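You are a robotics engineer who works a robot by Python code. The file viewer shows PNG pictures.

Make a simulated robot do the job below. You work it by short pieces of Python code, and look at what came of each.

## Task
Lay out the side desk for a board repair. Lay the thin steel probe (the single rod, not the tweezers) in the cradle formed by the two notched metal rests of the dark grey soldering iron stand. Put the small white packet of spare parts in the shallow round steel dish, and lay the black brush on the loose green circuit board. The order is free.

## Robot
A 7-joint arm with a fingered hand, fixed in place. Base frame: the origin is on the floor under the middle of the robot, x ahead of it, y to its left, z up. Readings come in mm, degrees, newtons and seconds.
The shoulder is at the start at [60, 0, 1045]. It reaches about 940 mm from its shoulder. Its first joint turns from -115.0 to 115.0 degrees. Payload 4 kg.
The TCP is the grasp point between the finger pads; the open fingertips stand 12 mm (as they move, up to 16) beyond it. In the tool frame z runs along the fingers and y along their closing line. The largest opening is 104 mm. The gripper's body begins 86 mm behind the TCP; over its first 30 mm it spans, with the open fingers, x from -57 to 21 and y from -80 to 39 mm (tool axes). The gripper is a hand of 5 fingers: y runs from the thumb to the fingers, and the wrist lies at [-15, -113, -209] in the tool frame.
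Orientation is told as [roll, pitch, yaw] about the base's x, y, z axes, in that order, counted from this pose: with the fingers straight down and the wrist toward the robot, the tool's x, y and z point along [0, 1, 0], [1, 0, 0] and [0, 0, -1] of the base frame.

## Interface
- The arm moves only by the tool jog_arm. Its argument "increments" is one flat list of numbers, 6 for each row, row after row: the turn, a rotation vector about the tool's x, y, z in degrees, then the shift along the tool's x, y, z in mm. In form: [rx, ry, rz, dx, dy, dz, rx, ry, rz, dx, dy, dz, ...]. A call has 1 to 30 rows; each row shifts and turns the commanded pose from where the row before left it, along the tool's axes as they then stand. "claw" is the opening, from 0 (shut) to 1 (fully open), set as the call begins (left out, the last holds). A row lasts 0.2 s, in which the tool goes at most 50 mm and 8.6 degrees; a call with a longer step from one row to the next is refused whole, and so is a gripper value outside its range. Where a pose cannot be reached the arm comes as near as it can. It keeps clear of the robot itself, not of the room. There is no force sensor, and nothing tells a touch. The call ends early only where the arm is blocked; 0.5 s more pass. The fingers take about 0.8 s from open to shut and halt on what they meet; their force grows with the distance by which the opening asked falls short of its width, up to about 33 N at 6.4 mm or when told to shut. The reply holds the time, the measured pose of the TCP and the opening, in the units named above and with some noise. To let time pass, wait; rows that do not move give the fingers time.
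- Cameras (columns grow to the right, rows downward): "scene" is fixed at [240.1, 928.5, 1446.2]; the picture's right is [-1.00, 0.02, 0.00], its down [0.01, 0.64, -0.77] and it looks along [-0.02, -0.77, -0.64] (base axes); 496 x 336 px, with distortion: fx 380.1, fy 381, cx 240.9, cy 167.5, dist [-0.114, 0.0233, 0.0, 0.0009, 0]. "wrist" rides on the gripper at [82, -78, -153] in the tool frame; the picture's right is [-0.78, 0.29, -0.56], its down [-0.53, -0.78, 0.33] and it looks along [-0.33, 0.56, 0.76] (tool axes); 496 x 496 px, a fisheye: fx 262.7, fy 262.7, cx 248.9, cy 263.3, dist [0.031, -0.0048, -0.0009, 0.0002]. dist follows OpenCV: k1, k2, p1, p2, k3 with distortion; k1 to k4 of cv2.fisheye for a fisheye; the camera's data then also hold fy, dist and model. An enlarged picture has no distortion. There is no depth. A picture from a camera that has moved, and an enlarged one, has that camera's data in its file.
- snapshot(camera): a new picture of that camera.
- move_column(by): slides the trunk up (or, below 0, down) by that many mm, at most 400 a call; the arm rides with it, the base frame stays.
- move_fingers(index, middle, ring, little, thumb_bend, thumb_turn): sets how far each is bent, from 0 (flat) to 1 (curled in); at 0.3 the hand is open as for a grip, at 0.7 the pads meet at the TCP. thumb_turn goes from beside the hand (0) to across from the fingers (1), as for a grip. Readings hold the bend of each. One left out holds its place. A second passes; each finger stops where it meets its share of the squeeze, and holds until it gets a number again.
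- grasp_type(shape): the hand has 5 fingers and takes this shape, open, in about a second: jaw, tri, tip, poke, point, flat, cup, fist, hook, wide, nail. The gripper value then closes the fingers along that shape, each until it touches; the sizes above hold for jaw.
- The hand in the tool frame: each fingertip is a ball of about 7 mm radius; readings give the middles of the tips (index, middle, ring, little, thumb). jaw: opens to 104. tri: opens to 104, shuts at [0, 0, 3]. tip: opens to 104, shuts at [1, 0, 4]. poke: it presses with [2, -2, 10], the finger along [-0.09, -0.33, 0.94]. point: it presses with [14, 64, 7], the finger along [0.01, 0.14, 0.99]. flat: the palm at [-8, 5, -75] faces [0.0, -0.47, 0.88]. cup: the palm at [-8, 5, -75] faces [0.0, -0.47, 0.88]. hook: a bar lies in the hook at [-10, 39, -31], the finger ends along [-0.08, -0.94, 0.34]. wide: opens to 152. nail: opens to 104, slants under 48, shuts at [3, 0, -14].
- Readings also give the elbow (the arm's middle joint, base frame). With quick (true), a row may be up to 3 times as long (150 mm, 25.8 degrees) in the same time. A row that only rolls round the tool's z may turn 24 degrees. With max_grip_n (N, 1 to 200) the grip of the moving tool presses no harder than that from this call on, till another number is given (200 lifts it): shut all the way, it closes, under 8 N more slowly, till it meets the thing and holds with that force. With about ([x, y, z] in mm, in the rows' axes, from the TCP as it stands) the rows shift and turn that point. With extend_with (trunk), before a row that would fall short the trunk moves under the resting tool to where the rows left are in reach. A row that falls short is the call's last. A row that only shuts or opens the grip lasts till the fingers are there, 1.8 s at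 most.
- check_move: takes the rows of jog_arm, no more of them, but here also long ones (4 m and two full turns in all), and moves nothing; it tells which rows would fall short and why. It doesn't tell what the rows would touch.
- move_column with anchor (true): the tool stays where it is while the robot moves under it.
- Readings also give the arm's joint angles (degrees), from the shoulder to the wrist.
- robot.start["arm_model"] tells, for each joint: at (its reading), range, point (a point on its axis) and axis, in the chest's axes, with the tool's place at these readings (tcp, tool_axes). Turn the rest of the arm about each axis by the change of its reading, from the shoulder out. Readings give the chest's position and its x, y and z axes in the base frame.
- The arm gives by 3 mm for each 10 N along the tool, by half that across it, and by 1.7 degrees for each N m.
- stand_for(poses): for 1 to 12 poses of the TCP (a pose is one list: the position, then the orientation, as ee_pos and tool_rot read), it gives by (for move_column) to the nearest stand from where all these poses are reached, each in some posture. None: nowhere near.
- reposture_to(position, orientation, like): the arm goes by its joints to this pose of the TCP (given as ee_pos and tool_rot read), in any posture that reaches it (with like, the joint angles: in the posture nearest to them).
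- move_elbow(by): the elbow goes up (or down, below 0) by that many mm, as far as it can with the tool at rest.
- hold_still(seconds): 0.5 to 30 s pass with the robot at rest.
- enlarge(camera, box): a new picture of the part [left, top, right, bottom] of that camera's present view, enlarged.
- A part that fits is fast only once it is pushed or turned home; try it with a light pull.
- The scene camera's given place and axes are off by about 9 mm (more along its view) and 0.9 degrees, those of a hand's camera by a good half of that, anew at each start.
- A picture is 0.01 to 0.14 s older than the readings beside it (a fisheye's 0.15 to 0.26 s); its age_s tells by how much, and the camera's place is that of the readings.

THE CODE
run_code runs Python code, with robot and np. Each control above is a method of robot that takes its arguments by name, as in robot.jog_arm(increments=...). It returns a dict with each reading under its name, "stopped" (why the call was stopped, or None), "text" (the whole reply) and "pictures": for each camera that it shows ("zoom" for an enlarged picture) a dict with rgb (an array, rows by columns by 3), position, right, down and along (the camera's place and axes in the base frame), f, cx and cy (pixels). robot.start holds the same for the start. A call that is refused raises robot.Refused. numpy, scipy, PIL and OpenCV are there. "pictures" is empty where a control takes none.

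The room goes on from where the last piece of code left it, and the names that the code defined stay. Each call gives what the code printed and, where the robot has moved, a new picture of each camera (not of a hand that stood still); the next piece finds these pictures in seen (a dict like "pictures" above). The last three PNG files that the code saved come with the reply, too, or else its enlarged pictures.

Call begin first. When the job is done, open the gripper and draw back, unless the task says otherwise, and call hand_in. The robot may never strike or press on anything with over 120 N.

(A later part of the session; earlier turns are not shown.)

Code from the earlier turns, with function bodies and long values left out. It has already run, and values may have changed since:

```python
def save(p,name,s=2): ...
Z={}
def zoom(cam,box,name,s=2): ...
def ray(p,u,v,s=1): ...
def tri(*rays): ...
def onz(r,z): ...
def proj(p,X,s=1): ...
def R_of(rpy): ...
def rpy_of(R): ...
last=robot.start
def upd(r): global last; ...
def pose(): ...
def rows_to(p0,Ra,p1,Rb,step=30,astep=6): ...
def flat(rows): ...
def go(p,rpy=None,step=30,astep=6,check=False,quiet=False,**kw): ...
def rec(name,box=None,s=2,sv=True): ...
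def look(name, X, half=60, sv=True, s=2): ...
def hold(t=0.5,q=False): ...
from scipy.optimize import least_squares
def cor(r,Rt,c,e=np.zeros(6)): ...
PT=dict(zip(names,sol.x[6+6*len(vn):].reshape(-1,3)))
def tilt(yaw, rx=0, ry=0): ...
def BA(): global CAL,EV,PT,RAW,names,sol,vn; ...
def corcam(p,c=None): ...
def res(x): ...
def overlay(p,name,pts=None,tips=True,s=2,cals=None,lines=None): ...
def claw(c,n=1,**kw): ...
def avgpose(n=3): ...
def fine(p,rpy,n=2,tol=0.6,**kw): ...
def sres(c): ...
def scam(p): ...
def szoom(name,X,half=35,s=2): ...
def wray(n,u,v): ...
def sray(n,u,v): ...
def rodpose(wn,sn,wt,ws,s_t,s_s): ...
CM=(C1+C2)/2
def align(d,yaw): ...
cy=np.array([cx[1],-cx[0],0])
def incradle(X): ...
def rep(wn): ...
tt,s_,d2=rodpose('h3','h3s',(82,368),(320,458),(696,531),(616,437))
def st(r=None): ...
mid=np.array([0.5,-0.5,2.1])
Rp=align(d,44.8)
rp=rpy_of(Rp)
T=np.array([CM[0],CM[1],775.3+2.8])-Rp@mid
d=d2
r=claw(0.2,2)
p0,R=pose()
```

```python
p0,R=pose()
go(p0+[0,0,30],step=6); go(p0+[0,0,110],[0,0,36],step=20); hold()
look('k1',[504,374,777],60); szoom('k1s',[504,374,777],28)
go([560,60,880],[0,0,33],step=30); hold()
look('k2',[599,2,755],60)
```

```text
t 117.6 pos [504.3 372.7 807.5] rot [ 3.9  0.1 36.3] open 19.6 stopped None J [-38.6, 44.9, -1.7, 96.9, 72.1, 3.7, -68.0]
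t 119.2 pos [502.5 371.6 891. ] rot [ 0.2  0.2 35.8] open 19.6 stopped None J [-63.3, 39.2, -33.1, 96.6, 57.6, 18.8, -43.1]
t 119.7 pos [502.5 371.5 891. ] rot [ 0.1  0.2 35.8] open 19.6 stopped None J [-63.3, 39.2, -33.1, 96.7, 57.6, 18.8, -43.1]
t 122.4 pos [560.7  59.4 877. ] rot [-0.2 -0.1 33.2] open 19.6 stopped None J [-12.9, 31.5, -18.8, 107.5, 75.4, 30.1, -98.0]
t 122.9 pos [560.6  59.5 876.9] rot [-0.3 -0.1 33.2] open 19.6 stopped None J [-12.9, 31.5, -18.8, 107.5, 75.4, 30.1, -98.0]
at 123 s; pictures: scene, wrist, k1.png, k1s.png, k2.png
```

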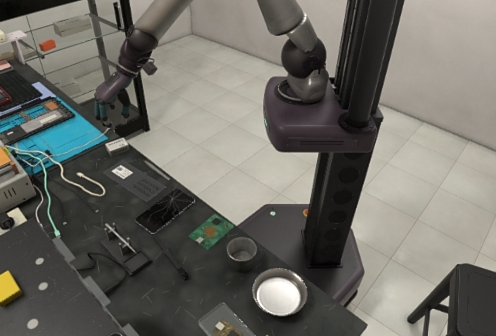

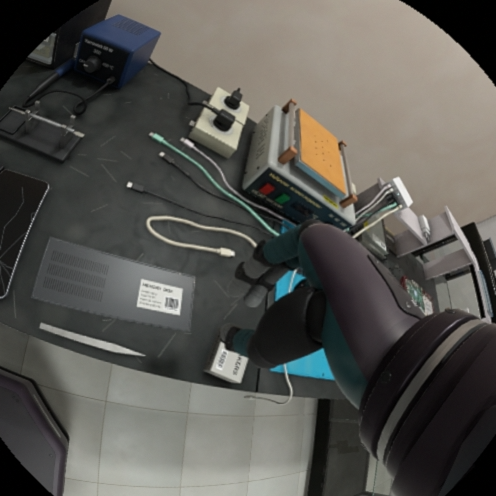

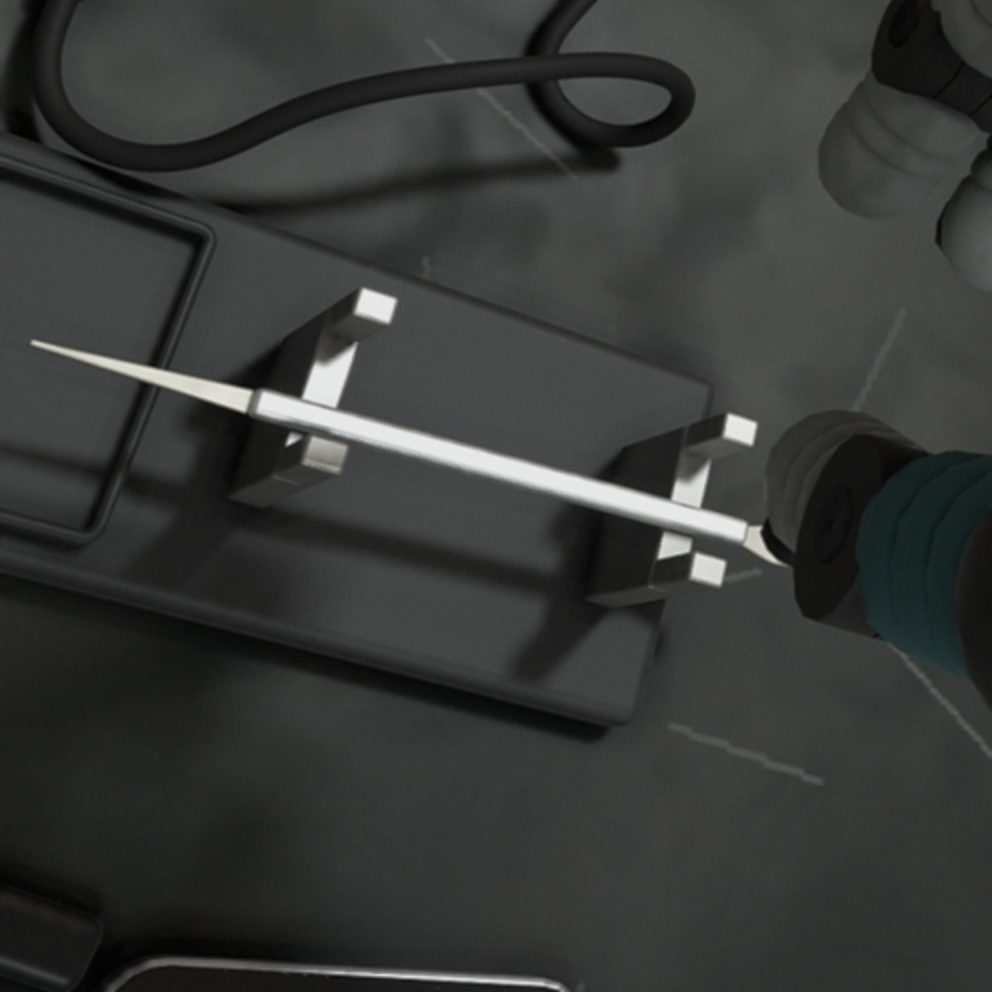

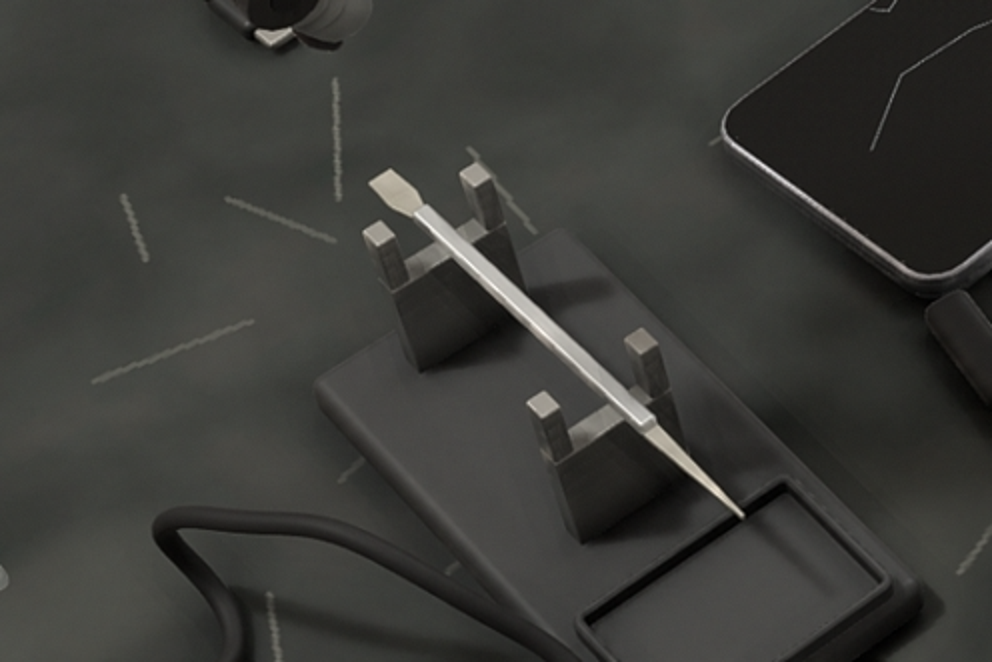

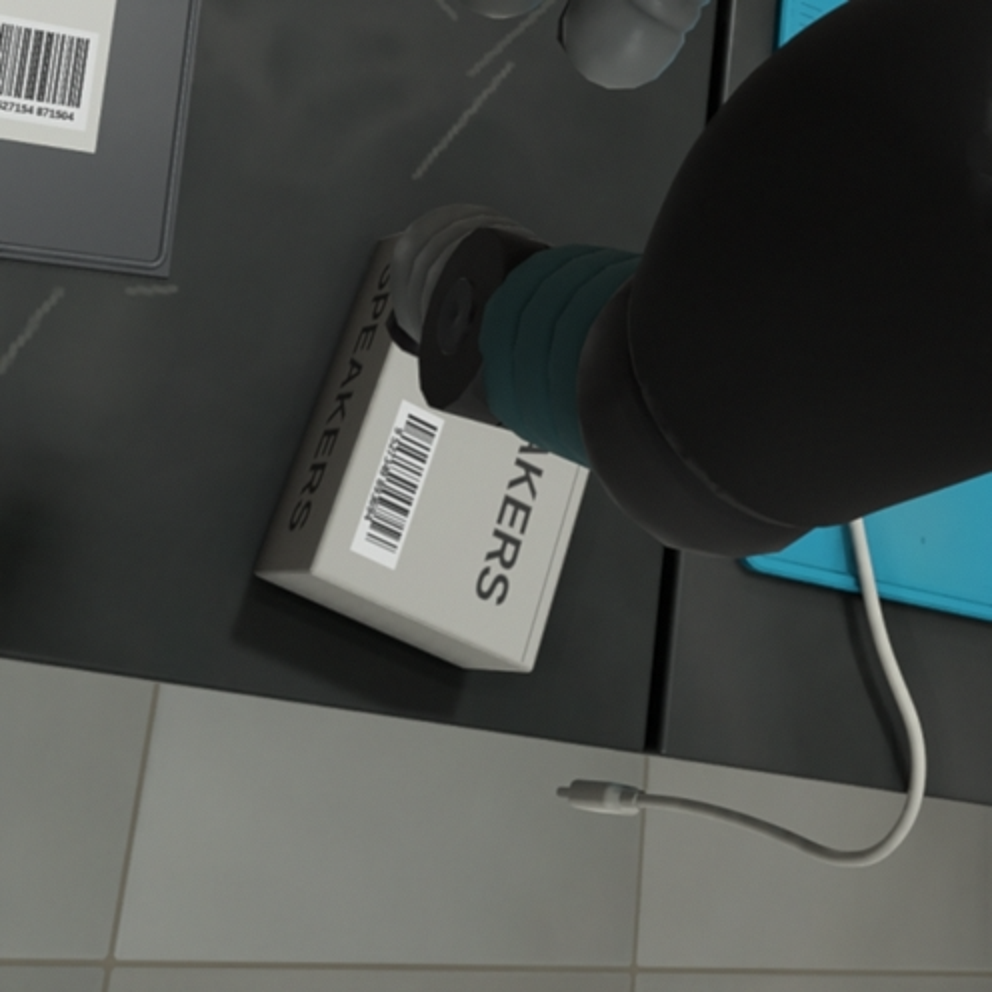

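```python
print('BR',onz(wray('k2',312,571),762.3),PT['BR'],'TR',onz(wray('k2',531,671),762.3),PT['TR'])
pc=scam(robot.enlarge(camera='scene',box=[215,225,315,325])['pictures']['zoom']); Z['dishs']=pc
def fitcirc(rays,x0):
    def f(x): return [np.linalg.norm(onz(r,x[2])[:2]-x[:2])-x[3] for r in rays]
    s=least_squares(f,x0); return s.x,s.fun
rim=[wray('v10d',*u) for u in [(367,315),(736,295),(555,137),(555,476),(420,195),(680,180),(425,437),(690,410)]]+[sray('dishs',*u) for u in [(414,425),(767,455),(580,280),(600,593),(470,318),(710,335),(460,535),(720,555)]]
print(*fitcirc(rim,[150,500,770,60]))
bot=[wray('v10d',*u) for u in [(399,312),(692,298),(555,177),(550,450)]]+[sray('dishs',*u) for u in [(440,460),(732,480),(585,337)]]
print(*fitcirc(bot,[150,500,745,50]))
cup=[wray('v10d',*u) for u in [(648,650),(852,620),(765,517),(738,750)]]+[sray('dishs',*u) for u in [(248,155),(440,157),(345,78),(342,231)]]+[wray('v8b',*u) for u in [(11,145),(354,150),(185,27),(190,261)]]
print(*fitcirc(cup,[228,420,790,30]))
PC=(PT['BL']+PT['BR']+PT['TL']+PT['TR'])/4; print(PC)
for yaw in [33,60,75]:
    print(robot.stand_for(poses=[[599,2,752,0,0,33],[152,505,755,0,0,yaw]])['text'])
```

```text
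BR [562.1   3.7 762.3] [562.1   3.6 762.6] TR [585.8 -32.4 762.3] [586.5 -32.7 762.4]
[148.  505.  770.8  54.4] [ 0.7 -0.1  0.8  0.   0.8 -0.1  0.4 -0.6  0.7 -0.6  0.5 -1.  -0.4 -1.2  0.6 -0.4]
[147.9 504.9 751.8  45.8] [ 0.1 -1.1  0.7 -0.2  0.7 -0.7  0.4]
[223.8 413.6 789.9  31.8] [ 1.  -1.1  0.3 -0.6  0.5 -0.1  0.4 -0.8 -0.6  1.1 -0.  -0. ]
[599.1   1.8 762.2]
by: 0.0
by: 0.0
by: 0.0
at 123 s; pictures: scene, wrist, 211_zoom.png
```

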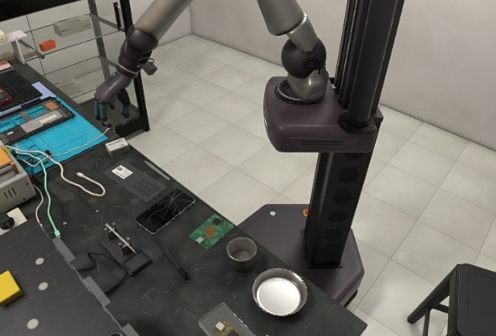

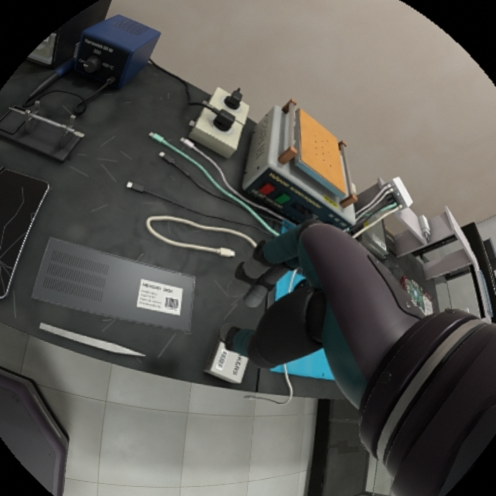

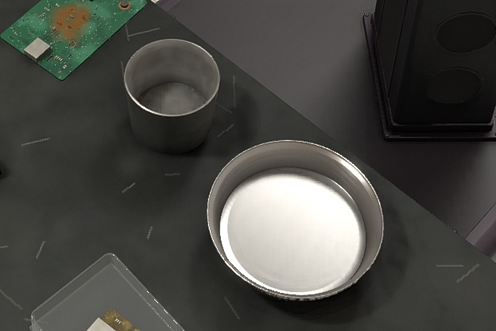

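```python
u=(PT['BL']-PT['BR']+PT['TL']-PT['TR'])/2; v=(PT['TL']-PT['BL']+PT['TR']-PT['BR'])/2
print(np.linalg.norm(u),np.degrees(np.arctan2(u[1],u[0])),np.linalg.norm(v),np.degrees(np.arctan2(v[1],v[0])))
def chk(*wps):
    p0,Ra=pose(); rows=[]
    for p,rpy in wps:
        Rb=R_of(rpy); rows+=rows_to(p0,Ra,np.array(p,float),Rb,100,20); p0,Ra=np.array(p,float),Rb
    print(len(rows),robot.check_move(increments=flat(rows))['text'])
chk(([599,2,850],[0,0,-56.8]),([599,2,760],[0,0,-56.8]))
chk(([599,2,850],[0,0,123.2]),([599,2,760],[0,0,123.2]))
```

```text
59.34795674660451 33.3424461722587 43.27278175478513 -56.679457654769955
6 every row is in reach
fingertips at the last pose, as now bent (base frame): [[616.0, -6.0, 757.0], [601.0, -16.0, 757.0], [574.0, -5.0, 816.0], [565.0, -10.0, 823.0], [589.0, 18.0, 758.0]]
6 every row is in reach
fingertips at the last pose, as now bent (base frame): [[582.0, 12.0, 757.0], [597.0, 22.0, 757.0], [624.0, 11.0, 816.0], [634.0, 16.0, 823.0], [609.0, -12.0, 758.0]]
at 123 s; pictures: scene, wrist
```

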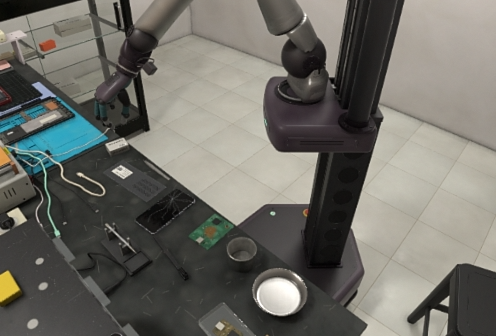

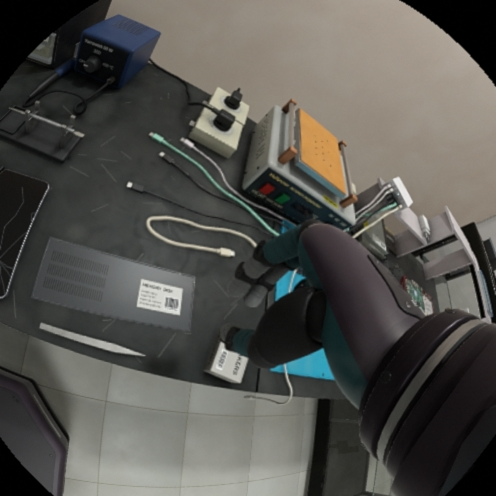

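```python
claw(0.6,2,max_grip_n=6)
rk=[0,0,-56.7]
go([599.1,1.8,860],rk,step=20,astep=6); go([599.1,1.8,790],rk,step=14); fine([599.1,1.8,790],rk,n=1,tol=1.0); print(last['fingertips'])
p=look('k3',[599,2,770],80,sv=False); overlay(p,'k3',pts=[PT[k] for k in['BL','BR','TL','TR']]); szoom('k3s',[599,2,785],32)
```

```text
t 127.6 pos [599.2   2.4 860.9] rot [  0.1   0.2 -56.9] open 60.1 stopped None J [-57.1, 72.3, -78.2, 95.3, 54.1, 44.0, 32.2]
t 129.2 pos [599.2   0.7 791.5] rot [  0.1   0.2 -56.9] open 60.1 stopped None J [-55.2, 78.5, -71.3, 95.2, 59.7, 37.3, 32.9]
fine [597.7   2.9 790. ] [ -0.2  -0.3 -56.3] err [-1.4  1.1 -0. ] open 60.1 J [-55.5, 78.8, -71.3, 95.2, 59.5, 37.0, 32.8]
[[9.6, 38.7, 4.4], [-8.7, 38.2, 4.2], [-25.9, -7.7, -54.7], [-35.5, -8.5, -61.7], [0.3, -39.3, 2.8]]
at 132 s; pictures: scene, wrist, k3.png, k3s.png
```

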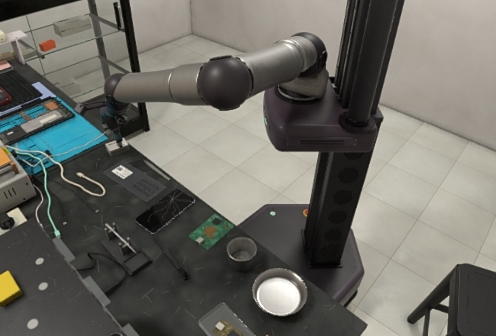

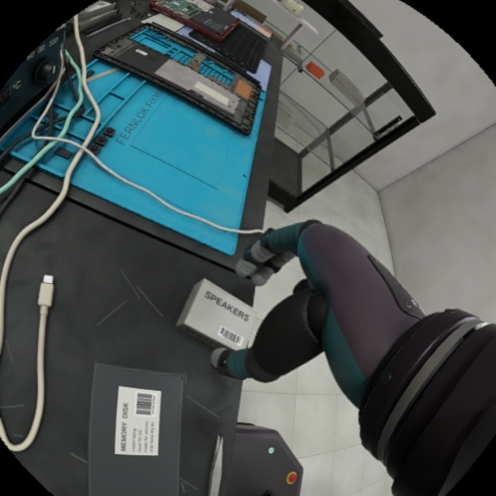

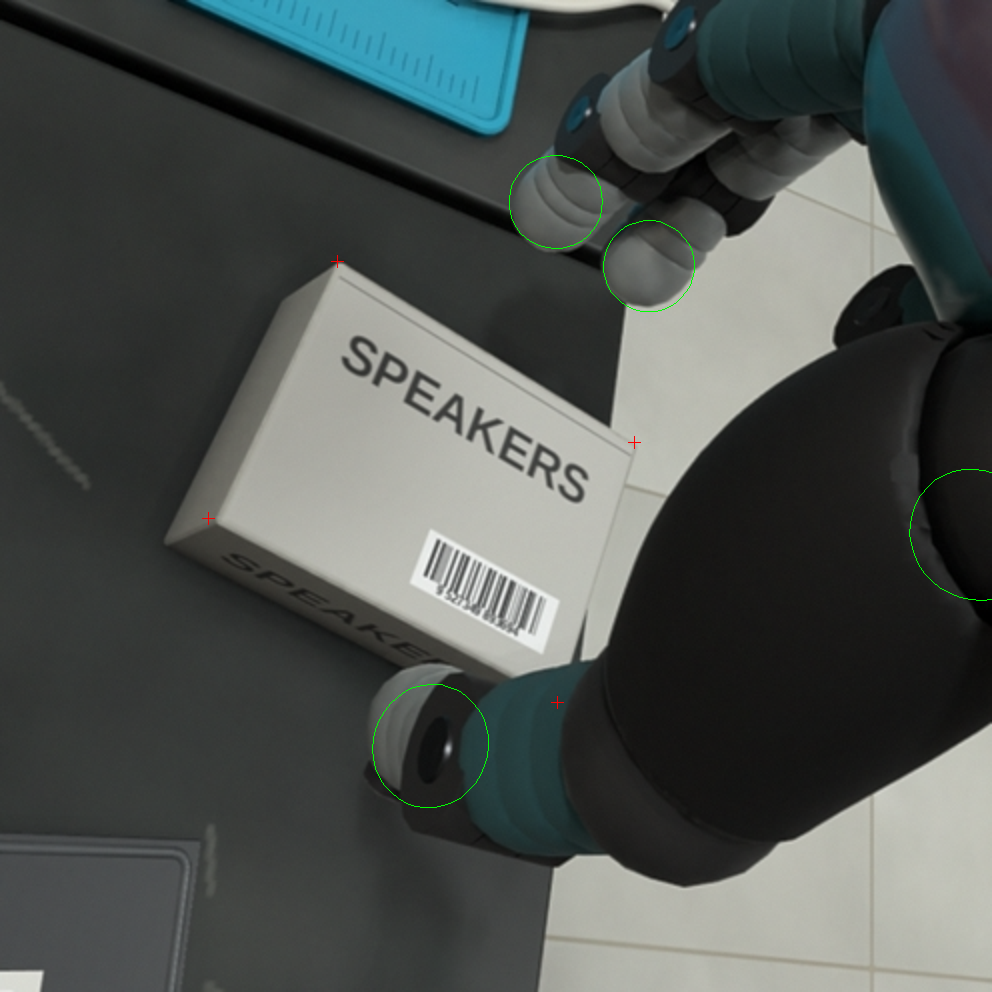

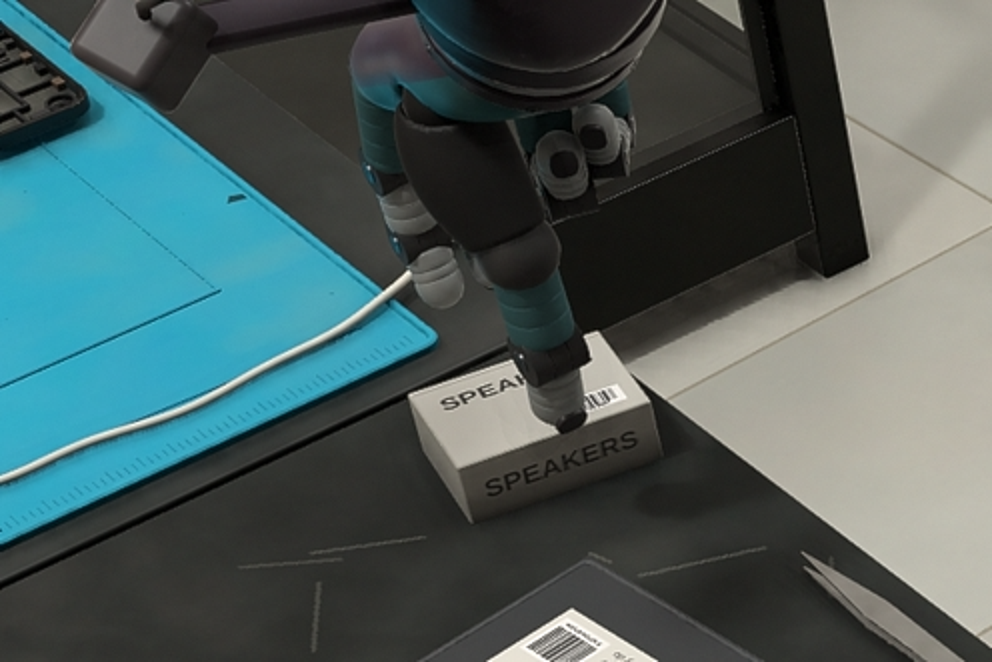

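```python
print(last['elbow'])
Gk=np.array([599.1,1.8,758.8])
go(Gk,rk,step=7); fine(Gk,rk,n=1,tol=1.2); print(last['elbow'])
r=claw(0.48,2,max_grip_n=5); print(r['opening'],r['fingertips'])
r=claw(0.0,4,max_grip_n=5); print(r['opening'],r['fingertips']); r=hold(); print(r['fingertips'])
p=look('k4',[599,2,760],80,sv=False); overlay(p,'k4',pts=[PT[k] for k in['BL','BR','TL','TR']])
p0,R=pose(); go(p0+[0,0,15],step=4); r=hold(); print(r['fingertips'])
p=look('k5',[599,2,775],80,sv=False); overlay(p,'k5'); szoom('k5s',[599,2,775],30)
```

```text
[252.4, 282.2, 1116.8]
t 133.1 pos [599.8   1.6 758.4] rot [  0.1   0.2 -56.9] open 60.1 stopped None J [-54.0, 81.2, -68.3, 93.8, 60.9, 34.7, 34.1]
fine [599.9   1.6 758.4] [  0.1   0.2 -56.9] err [ 0.8 -0.2 -0.4] open 60.1 J [-54.0, 81.2, -68.3, 93.8, 60.9, 34.7, 34.1]
[261.8, 280.7, 1102.1]
49.4 [[7.6, 32.4, 3.9], [-9.3, 31.7, 3.8], [-25.9, -7.7, -54.7], [-36.5, -10.2, -63.5], [-1.0, -33.5, 3.0]]
39.7 [[7.7, 25.9, 3.3], [-8.6, 26.0, 4.4], [-25.0, -6.5, -62.8], [-36.9, -6.9, -67.8], [0.5, -30.4, 3.2]]
t 137.2 pos [599.9   1.6 758.4] rot [  0.1   0.2 -56.9] open 39.7 stopped None J [-54.0, 81.2, -68.3, 93.8, 60.9, 34.7, 34.1]
[[7.7, 25.9, 3.3], [-8.6, 26.0, 4.4], [-24.8, -6.3, -63.7], [-36.7, -6.2, -69.3], [0.5, -30.4, 3.2]]
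t 138.4 pos [598.1   1.5 773.8] rot [  0.1   0.2 -56.9] open 39.6 stopped None J [-54.6, 80.0, -69.9, 94.5, 60.5, 36.2, 33.3]
t 139.1 pos [598.2   1.4 773.8] rot [  0.1   0.2 -56.9] open 39.6 stopped None J [-54.6, 80.0, -69.9, 94.4, 60.5, 36.2, 33.3]
[[7.7, 25.9, 3.3], [-8.6, 26.0, 4.4], [-24.8, -6.3, -63.7], [-36.7, -6.2, -69.3], [0.5, -30.4, 3.2]]
at 139 s; pictures: scene, wrist, k4.png, k5.png, k5s.png
```

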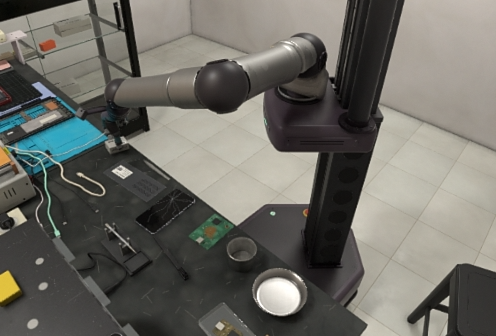

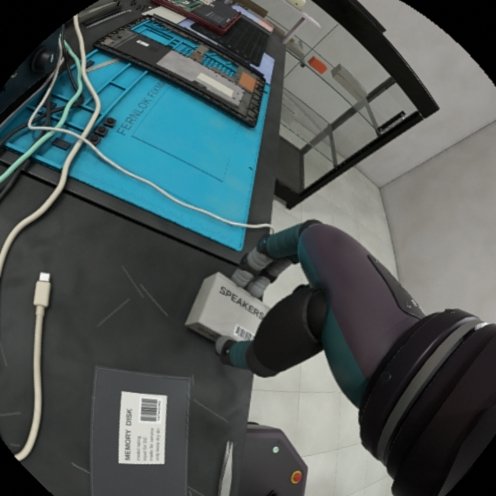

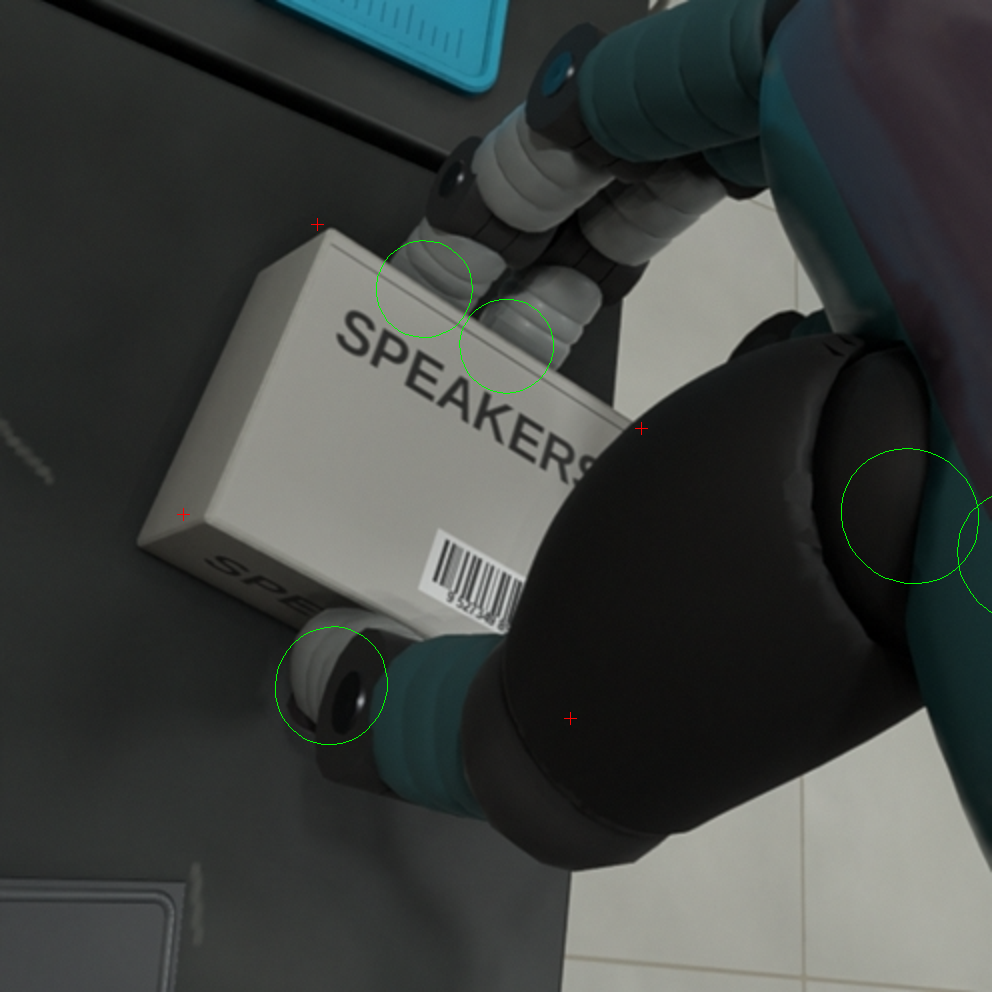

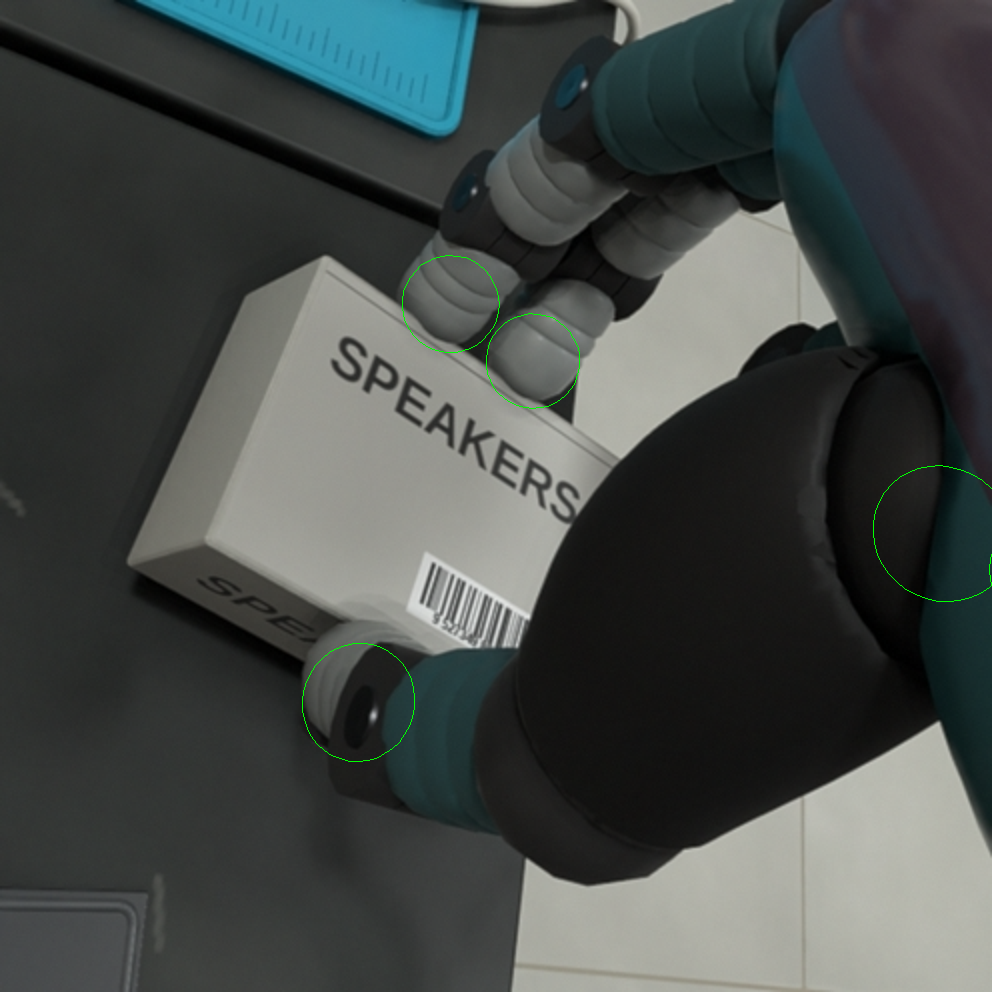

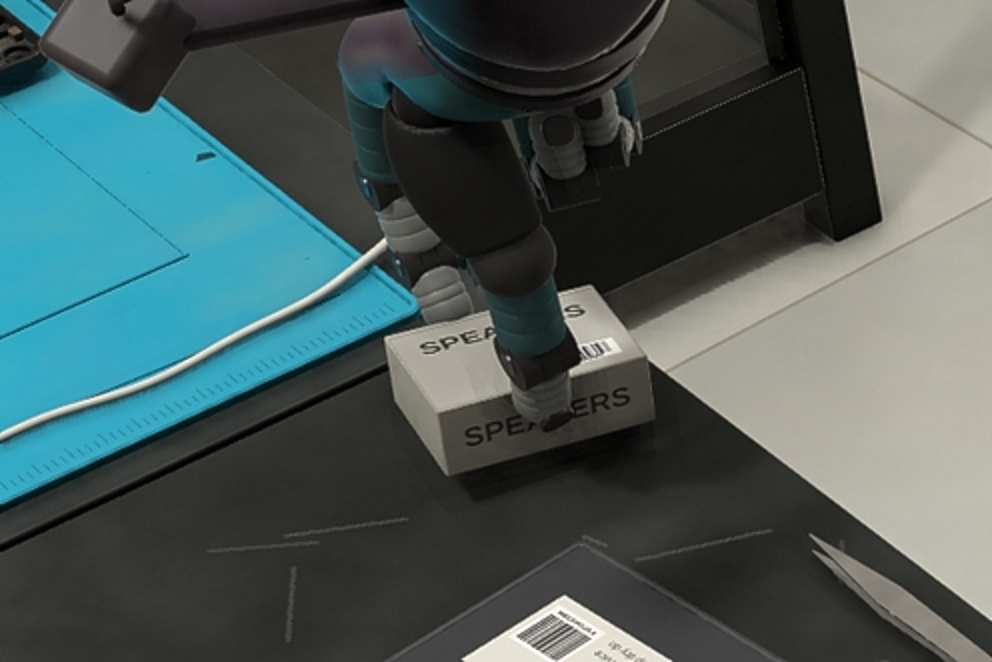

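```python
a=tri(wray('k5',206,541),sray('k5s',438,413)); b=tri(wray('k5',325,256),sray('k5s',385,337)); print(a,b)
dz=(a[0][2]+b[0][2])/2-762.3; print('lifted',dz)
p0,R=pose(); go(p0+[0,0,-(dz+0.3)],step=3); r=hold(); print(r['fingertips'])
r=claw(0.58,3); hold(q=True)
p=look('k6',[599,2,760],80); szoom('k6s',[599,2,765],30)
```

```text
(array([610. ,  36.3, 774.2]), array([0.5, 0.5])) (array([633.5,   2. , 774.8]), array([0.5, 0.5]))
lifted 12.211204719257694
t 140.4 pos [600.9   1.8 764.2] rot [  0.    0.  -56.6] open 39.9 stopped None J [-54.2, 80.9, -69.0, 93.9, 60.8, 35.3, 33.8]
t 140.9 pos [600.9   1.8 763.9] rot [  0.    0.1 -56.7] open 39.1 stopped None J [-54.1, 80.9, -69.0, 93.9, 60.8, 35.3, 33.8]
[[8.4, 26.4, 3.3], [-7.8, 26.2, 3.3], [-25.1, -4.8, -63.9], [-36.7, -6.2, -69.3], [0.5, -30.4, 3.2]]
at 143 s; pictures: scene, wrist, k6.png, k6s.png
```

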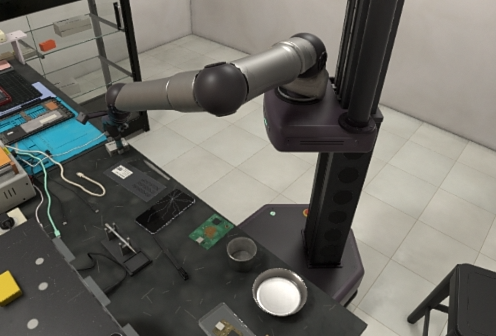

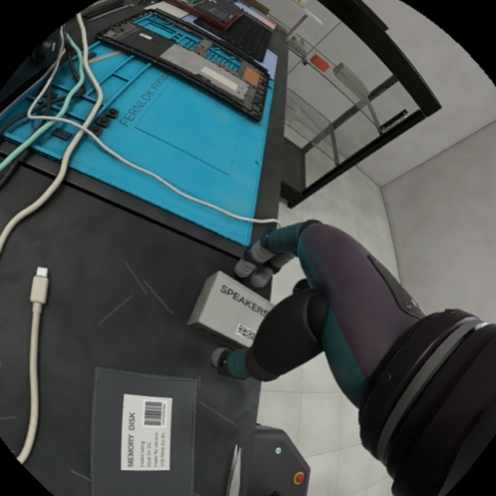

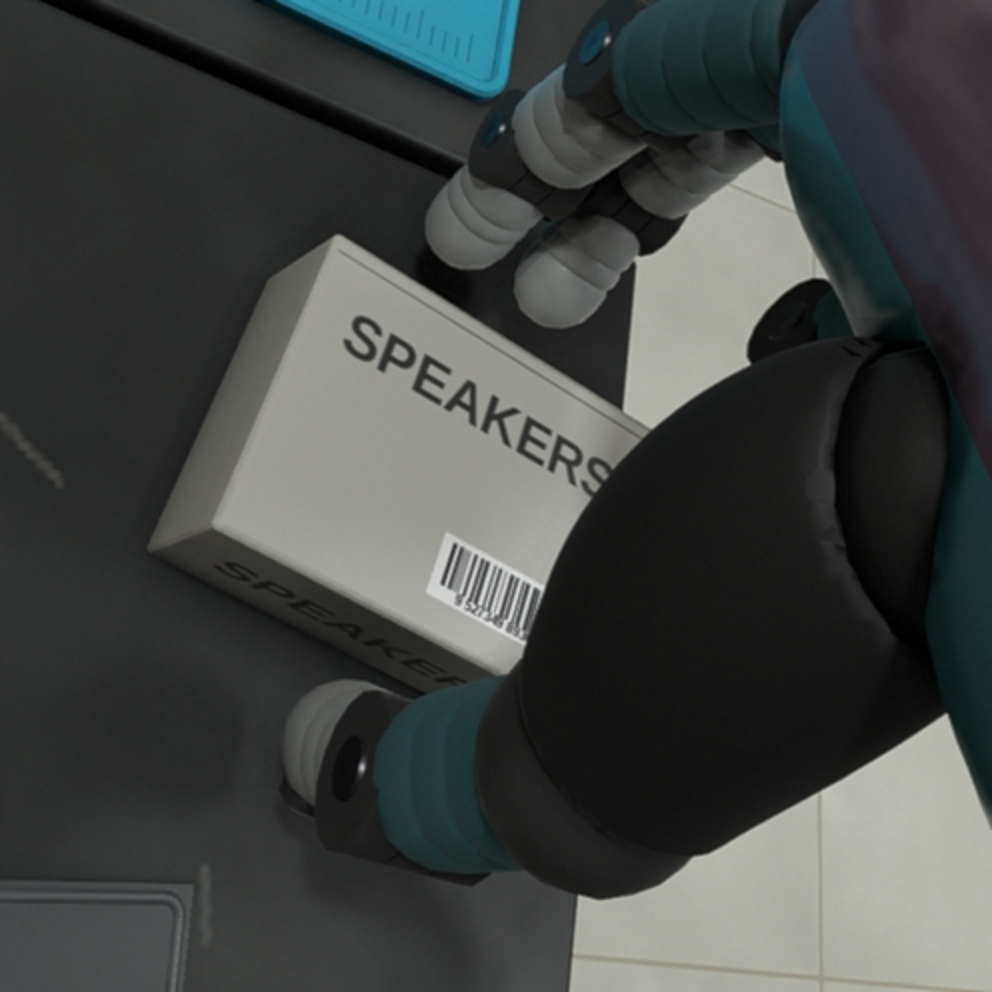

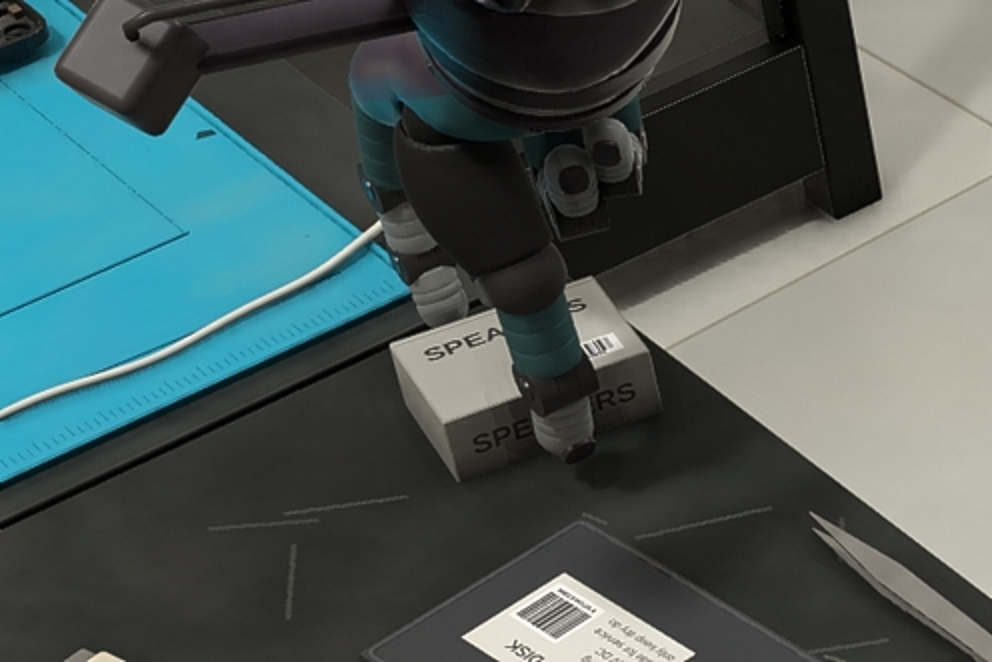

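```python
w=Z['k5']; R=R_of(w['rpy'])
for n,a,b in [('DIP',(466,193),(399,267)),('PIP',(572,87),(365,186)),('thumb IP',(360,716),(505,362))]:
    x,e=tri(wray('k5',*a),sray('k5s',*b)); print(n,R.T@(x-w['tcp']),e)
bl=onz(wray('k6',214,527),762.3); tl=onz(wray('k6',337,234),762.3); print(bl,tl,tri(wray('k6',214,527),sray('k6s',443,424)),tri(wray('k6',337,234),sray('k6s',389,345)))
vv=(tl-bl)/np.linalg.norm(tl-bl); yawk=np.degrees(np.arctan2(vv[1],vv[0])); uu=np.array([-vv[1],vv[0],0]); pc=(bl+tl)/2-29.7*uu; print(pc,yawk)
rk=[0,0,yawk]; Gk=np.array([pc[0],pc[1],755.8])+0.7*vv
go(Gk,rk,step=4); fine(Gk,rk,n=1,tol=1.2)
r=claw(0.48,2,max_grip_n=10); print(r['opening'],r['fingertips'])
r=claw(0.0,4,max_grip_n=10); print(r['opening'],r['fingertips']); r=hold(); print(r['fingertips'])
p0,R=pose(); p=look('k7',p0,80,sv=False); overlay(p,'k7')
go(p0+[0,0,15],step=4); r=hold(1); print(r['fingertips'])
p0,R=pose(); p=look('k8',p0,80,sv=False); overlay(p,'k8'); szoom('k8s',[599,2,775],30)
```

```text
DIP [ 19.1  31.8 -13.1] [0.4 0.4]
PIP [ 21.8  35.4 -39.1] [0.3 0.3]
thumb IP [ 11.6 -38.4 -20.1] [0.4 0.4]
[610.8  36.4 762.3] [635.1   0.5 762.3] (array([611.1,  37. , 763.1]), array([0.3, 0.3])) (array([635.1,   1.8, 764. ]), array([0.2, 0.2]))
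[598.4   1.8 762.3] -55.87736287253792
t 144.2 pos [598.7   1.7 755.3] rot [  0.2  -0.3 -56. ] open 61.4 stopped None J [-54.1, 81.0, -67.8, 94.5, 61.8, 33.4, 32.6]
fine [598.4   1.3 756.9] [  0.2  -0.3 -56. ] err [-0.3  0.1  1.1] open 61.4 J [-54.2, 80.9, -67.8, 94.5, 61.7, 33.4, 32.7]
50.4 [[7.4, 32.3, 4.7], [-8.2, 31.9, 4.2], [-24.5, -6.7, -55.9], [-35.6, -7.8, -62.6], [0.0, -33.0, 2.8]]
38.7 [[8.0, 25.7, 4.2], [-7.5, 26.6, 3.7], [-24.8, -6.9, -64.0], [-35.6, -7.4, -69.2], [-0.7, -28.1, 3.2]]
t 148.5 pos [598.4   1.3 756.8] rot [  0.2  -0.2 -56. ] open 39.3 stopped None J [-54.2, 80.9, -67.8, 94.5, 61.7, 33.4, 32.7]
[[8.5, 26.0, 3.2], [-7.5, 26.6, 3.7], [-24.6, -6.2, -64.1], [-36.2, -5.7, -70.1], [-0.7, -28.1, 3.2]]
t 149.8 pos [598.6   1.9 770.2] rot [  0.2  -0.2 -56. ] open 39.3 stopped None J [-54.6, 79.4, -68.9, 95.1, 60.6, 34.3, 32.3]
t 150.8 pos [598.7   1.8 770.3] rot [  0.2  -0.2 -56. ] open 39.3 stopped None J [-54.6, 79.4, -68.9, 95.1, 60.6, 34.3, 32.4]
[[8.5, 26.0, 3.2], [-7.5, 26.6, 3.7], [-24.9, -5.0, -66.0], [-37.7, -5.0, -70.4], [-0.7, -28.1, 3.2]]
at 151 s; pictures: scene, wrist, k7.png, k8.png, k8s.png
```

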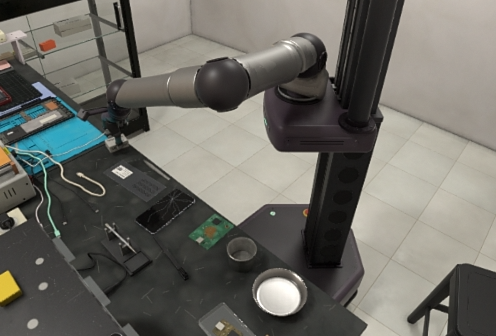

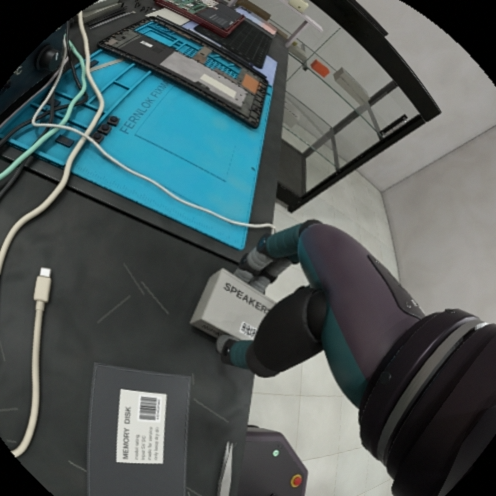

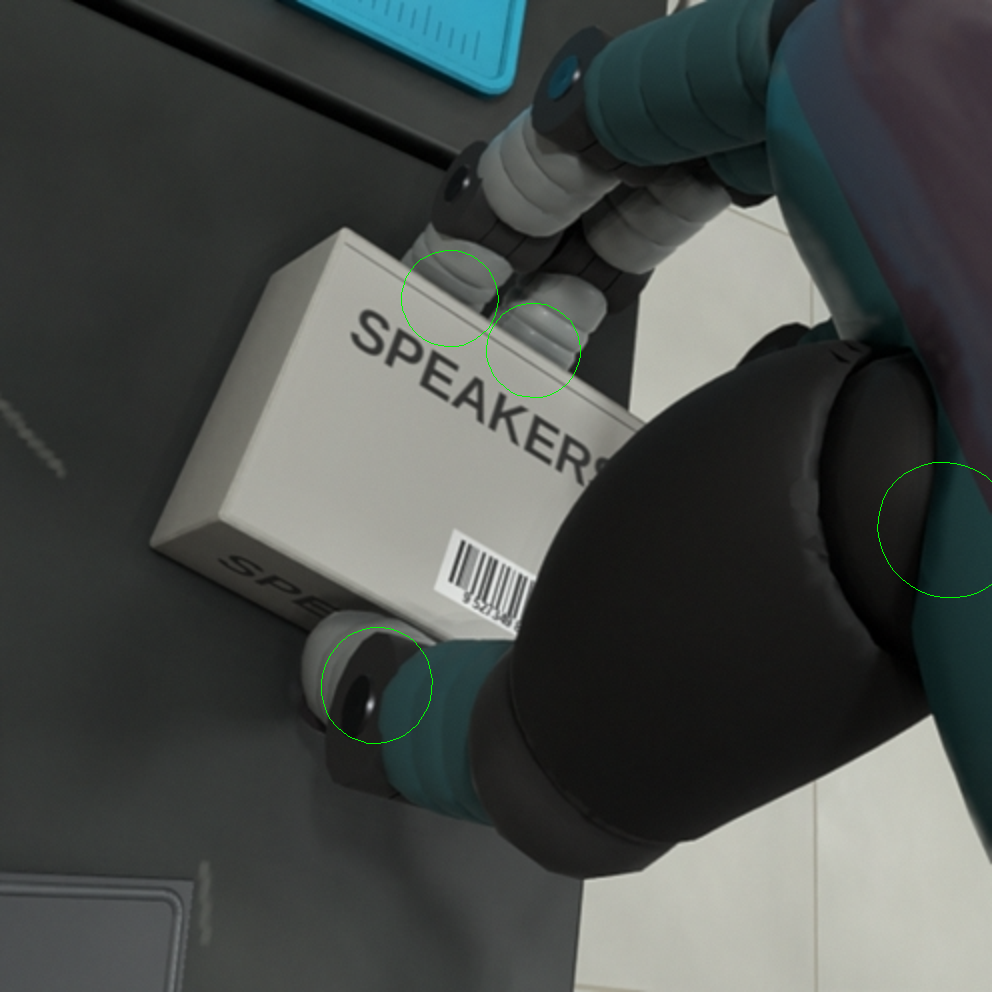

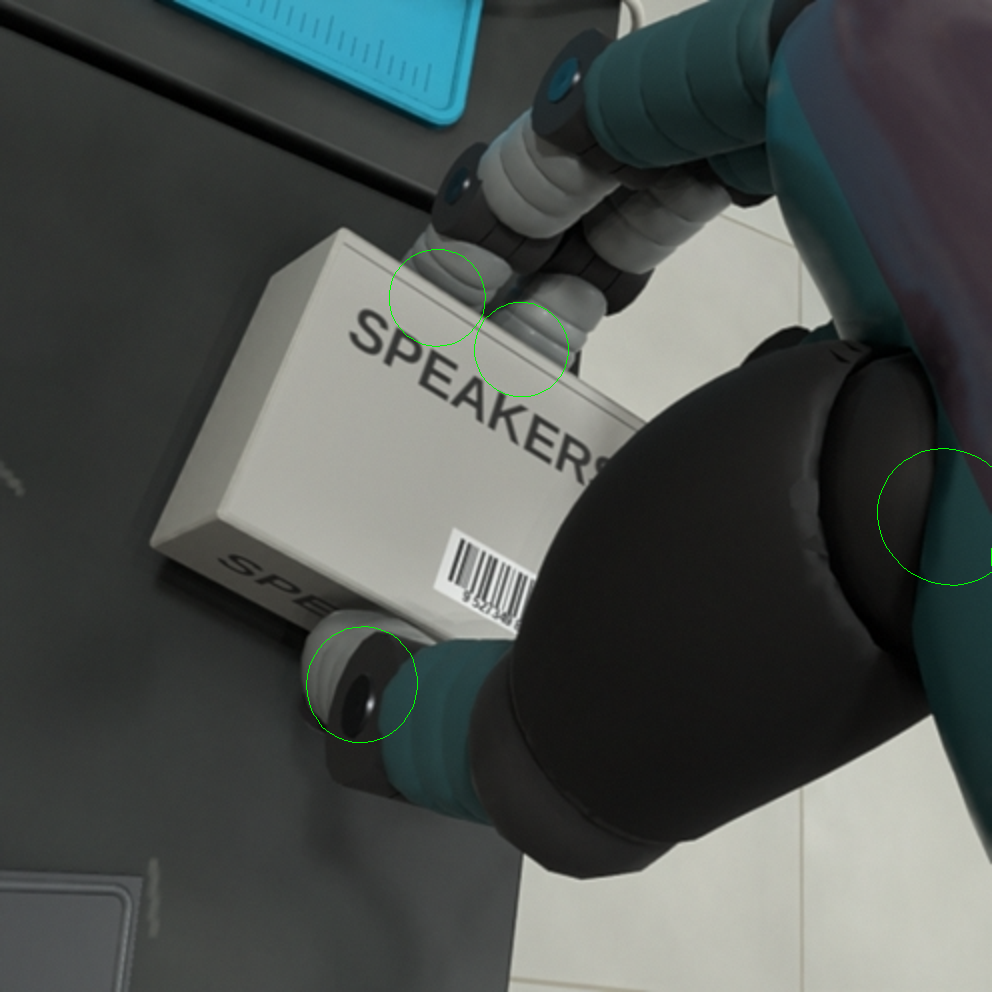

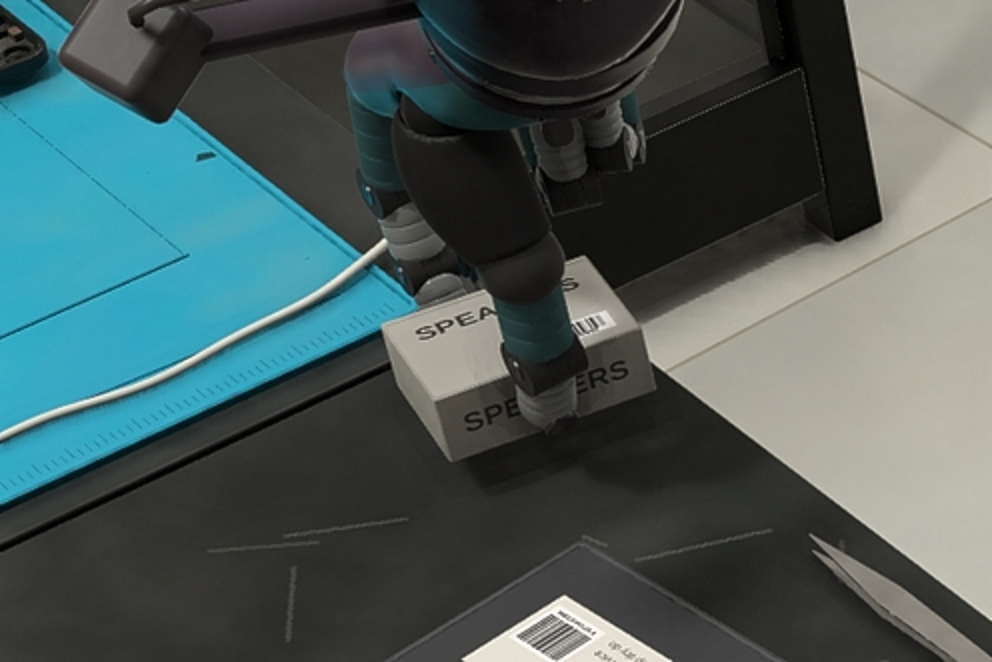

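```python
DC=np.array([148,505.])
chk(([599,10,850],rk),([450,230,850],[0,0,10]),([148,505,850],[0,0,72]),([148,505,762],[0,0,72]))
go([599,10,850],rk,step=15)
go([450,230,855],[0,0,10],step=20,astep=4); print(last['elbow'])
go([148,505,850],[0,0,72],step=22,astep=4); print(last['elbow'])
go([148,505,805],[0,0,72],step=10); fine([148,505,805],[0,0,72],n=1,tol=1.5); print(last['fingertips'])
p0,R=pose(); p=look('k9',p0-[0,0,30],100); szoom('k9s',[148,505,780],42)
```

```text
11 every row is in reach
fingertips at the last pose, as now bent (base frame): [[147.0, 531.0, 761.0], [163.0, 526.0, 761.0], [169.0, 491.0, 830.0], [181.0, 488.0, 836.0], [138.0, 477.0, 762.0]]
t 152.4 pos [598.8   9.2 850.1] rot [ -0.1   0.2 -55.8] open 39.3 stopped None J [-57.5, 73.4, -77.0, 95.3, 54.8, 42.8, 32.3]
t 156.4 pos [450.8 230.6 857.3] rot [-0.1  0.4 10.2] open 39.3 stopped None J [-63.3, 29.7, -33.2, 121.4, 58.6, -0.7, -30.6]
[138.3, 152.6, 1349.8]
t 161.5 pos [148.  505.6 847.3] rot [-0.4 -0.2 71.7] open 38.2 stopped None J [-89.7, 33.1, -11.1, 111.2, 48.0, -0.9, -37.7]
[61.6, 190.2, 1338.1]
t 163.0 pos [149.4 505.6 806.3] rot [ 0.   0.  72.3] open 38.2 stopped None J [-76.9, 39.0, 3.9, 110.8, 44.7, -9.5, -39.5]
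fine [147.8 504.2 804.8] [ 0.1  0.  71.7] err [-0.2 -0.8 -0.2] open 36.9 J [-77.5, 39.1, 3.6, 111.0, 45.2, -9.9, -39.3]
[[8.5, 26.3, 3.7], [-8.9, 25.6, 4.5], [-24.1, -3.8, -65.5], [-37.7, -5.0, -70.4], [-1.7, -28.5, 3.0]]
at 166 s; pictures: scene, wrist, k9.png, k9s.png
```

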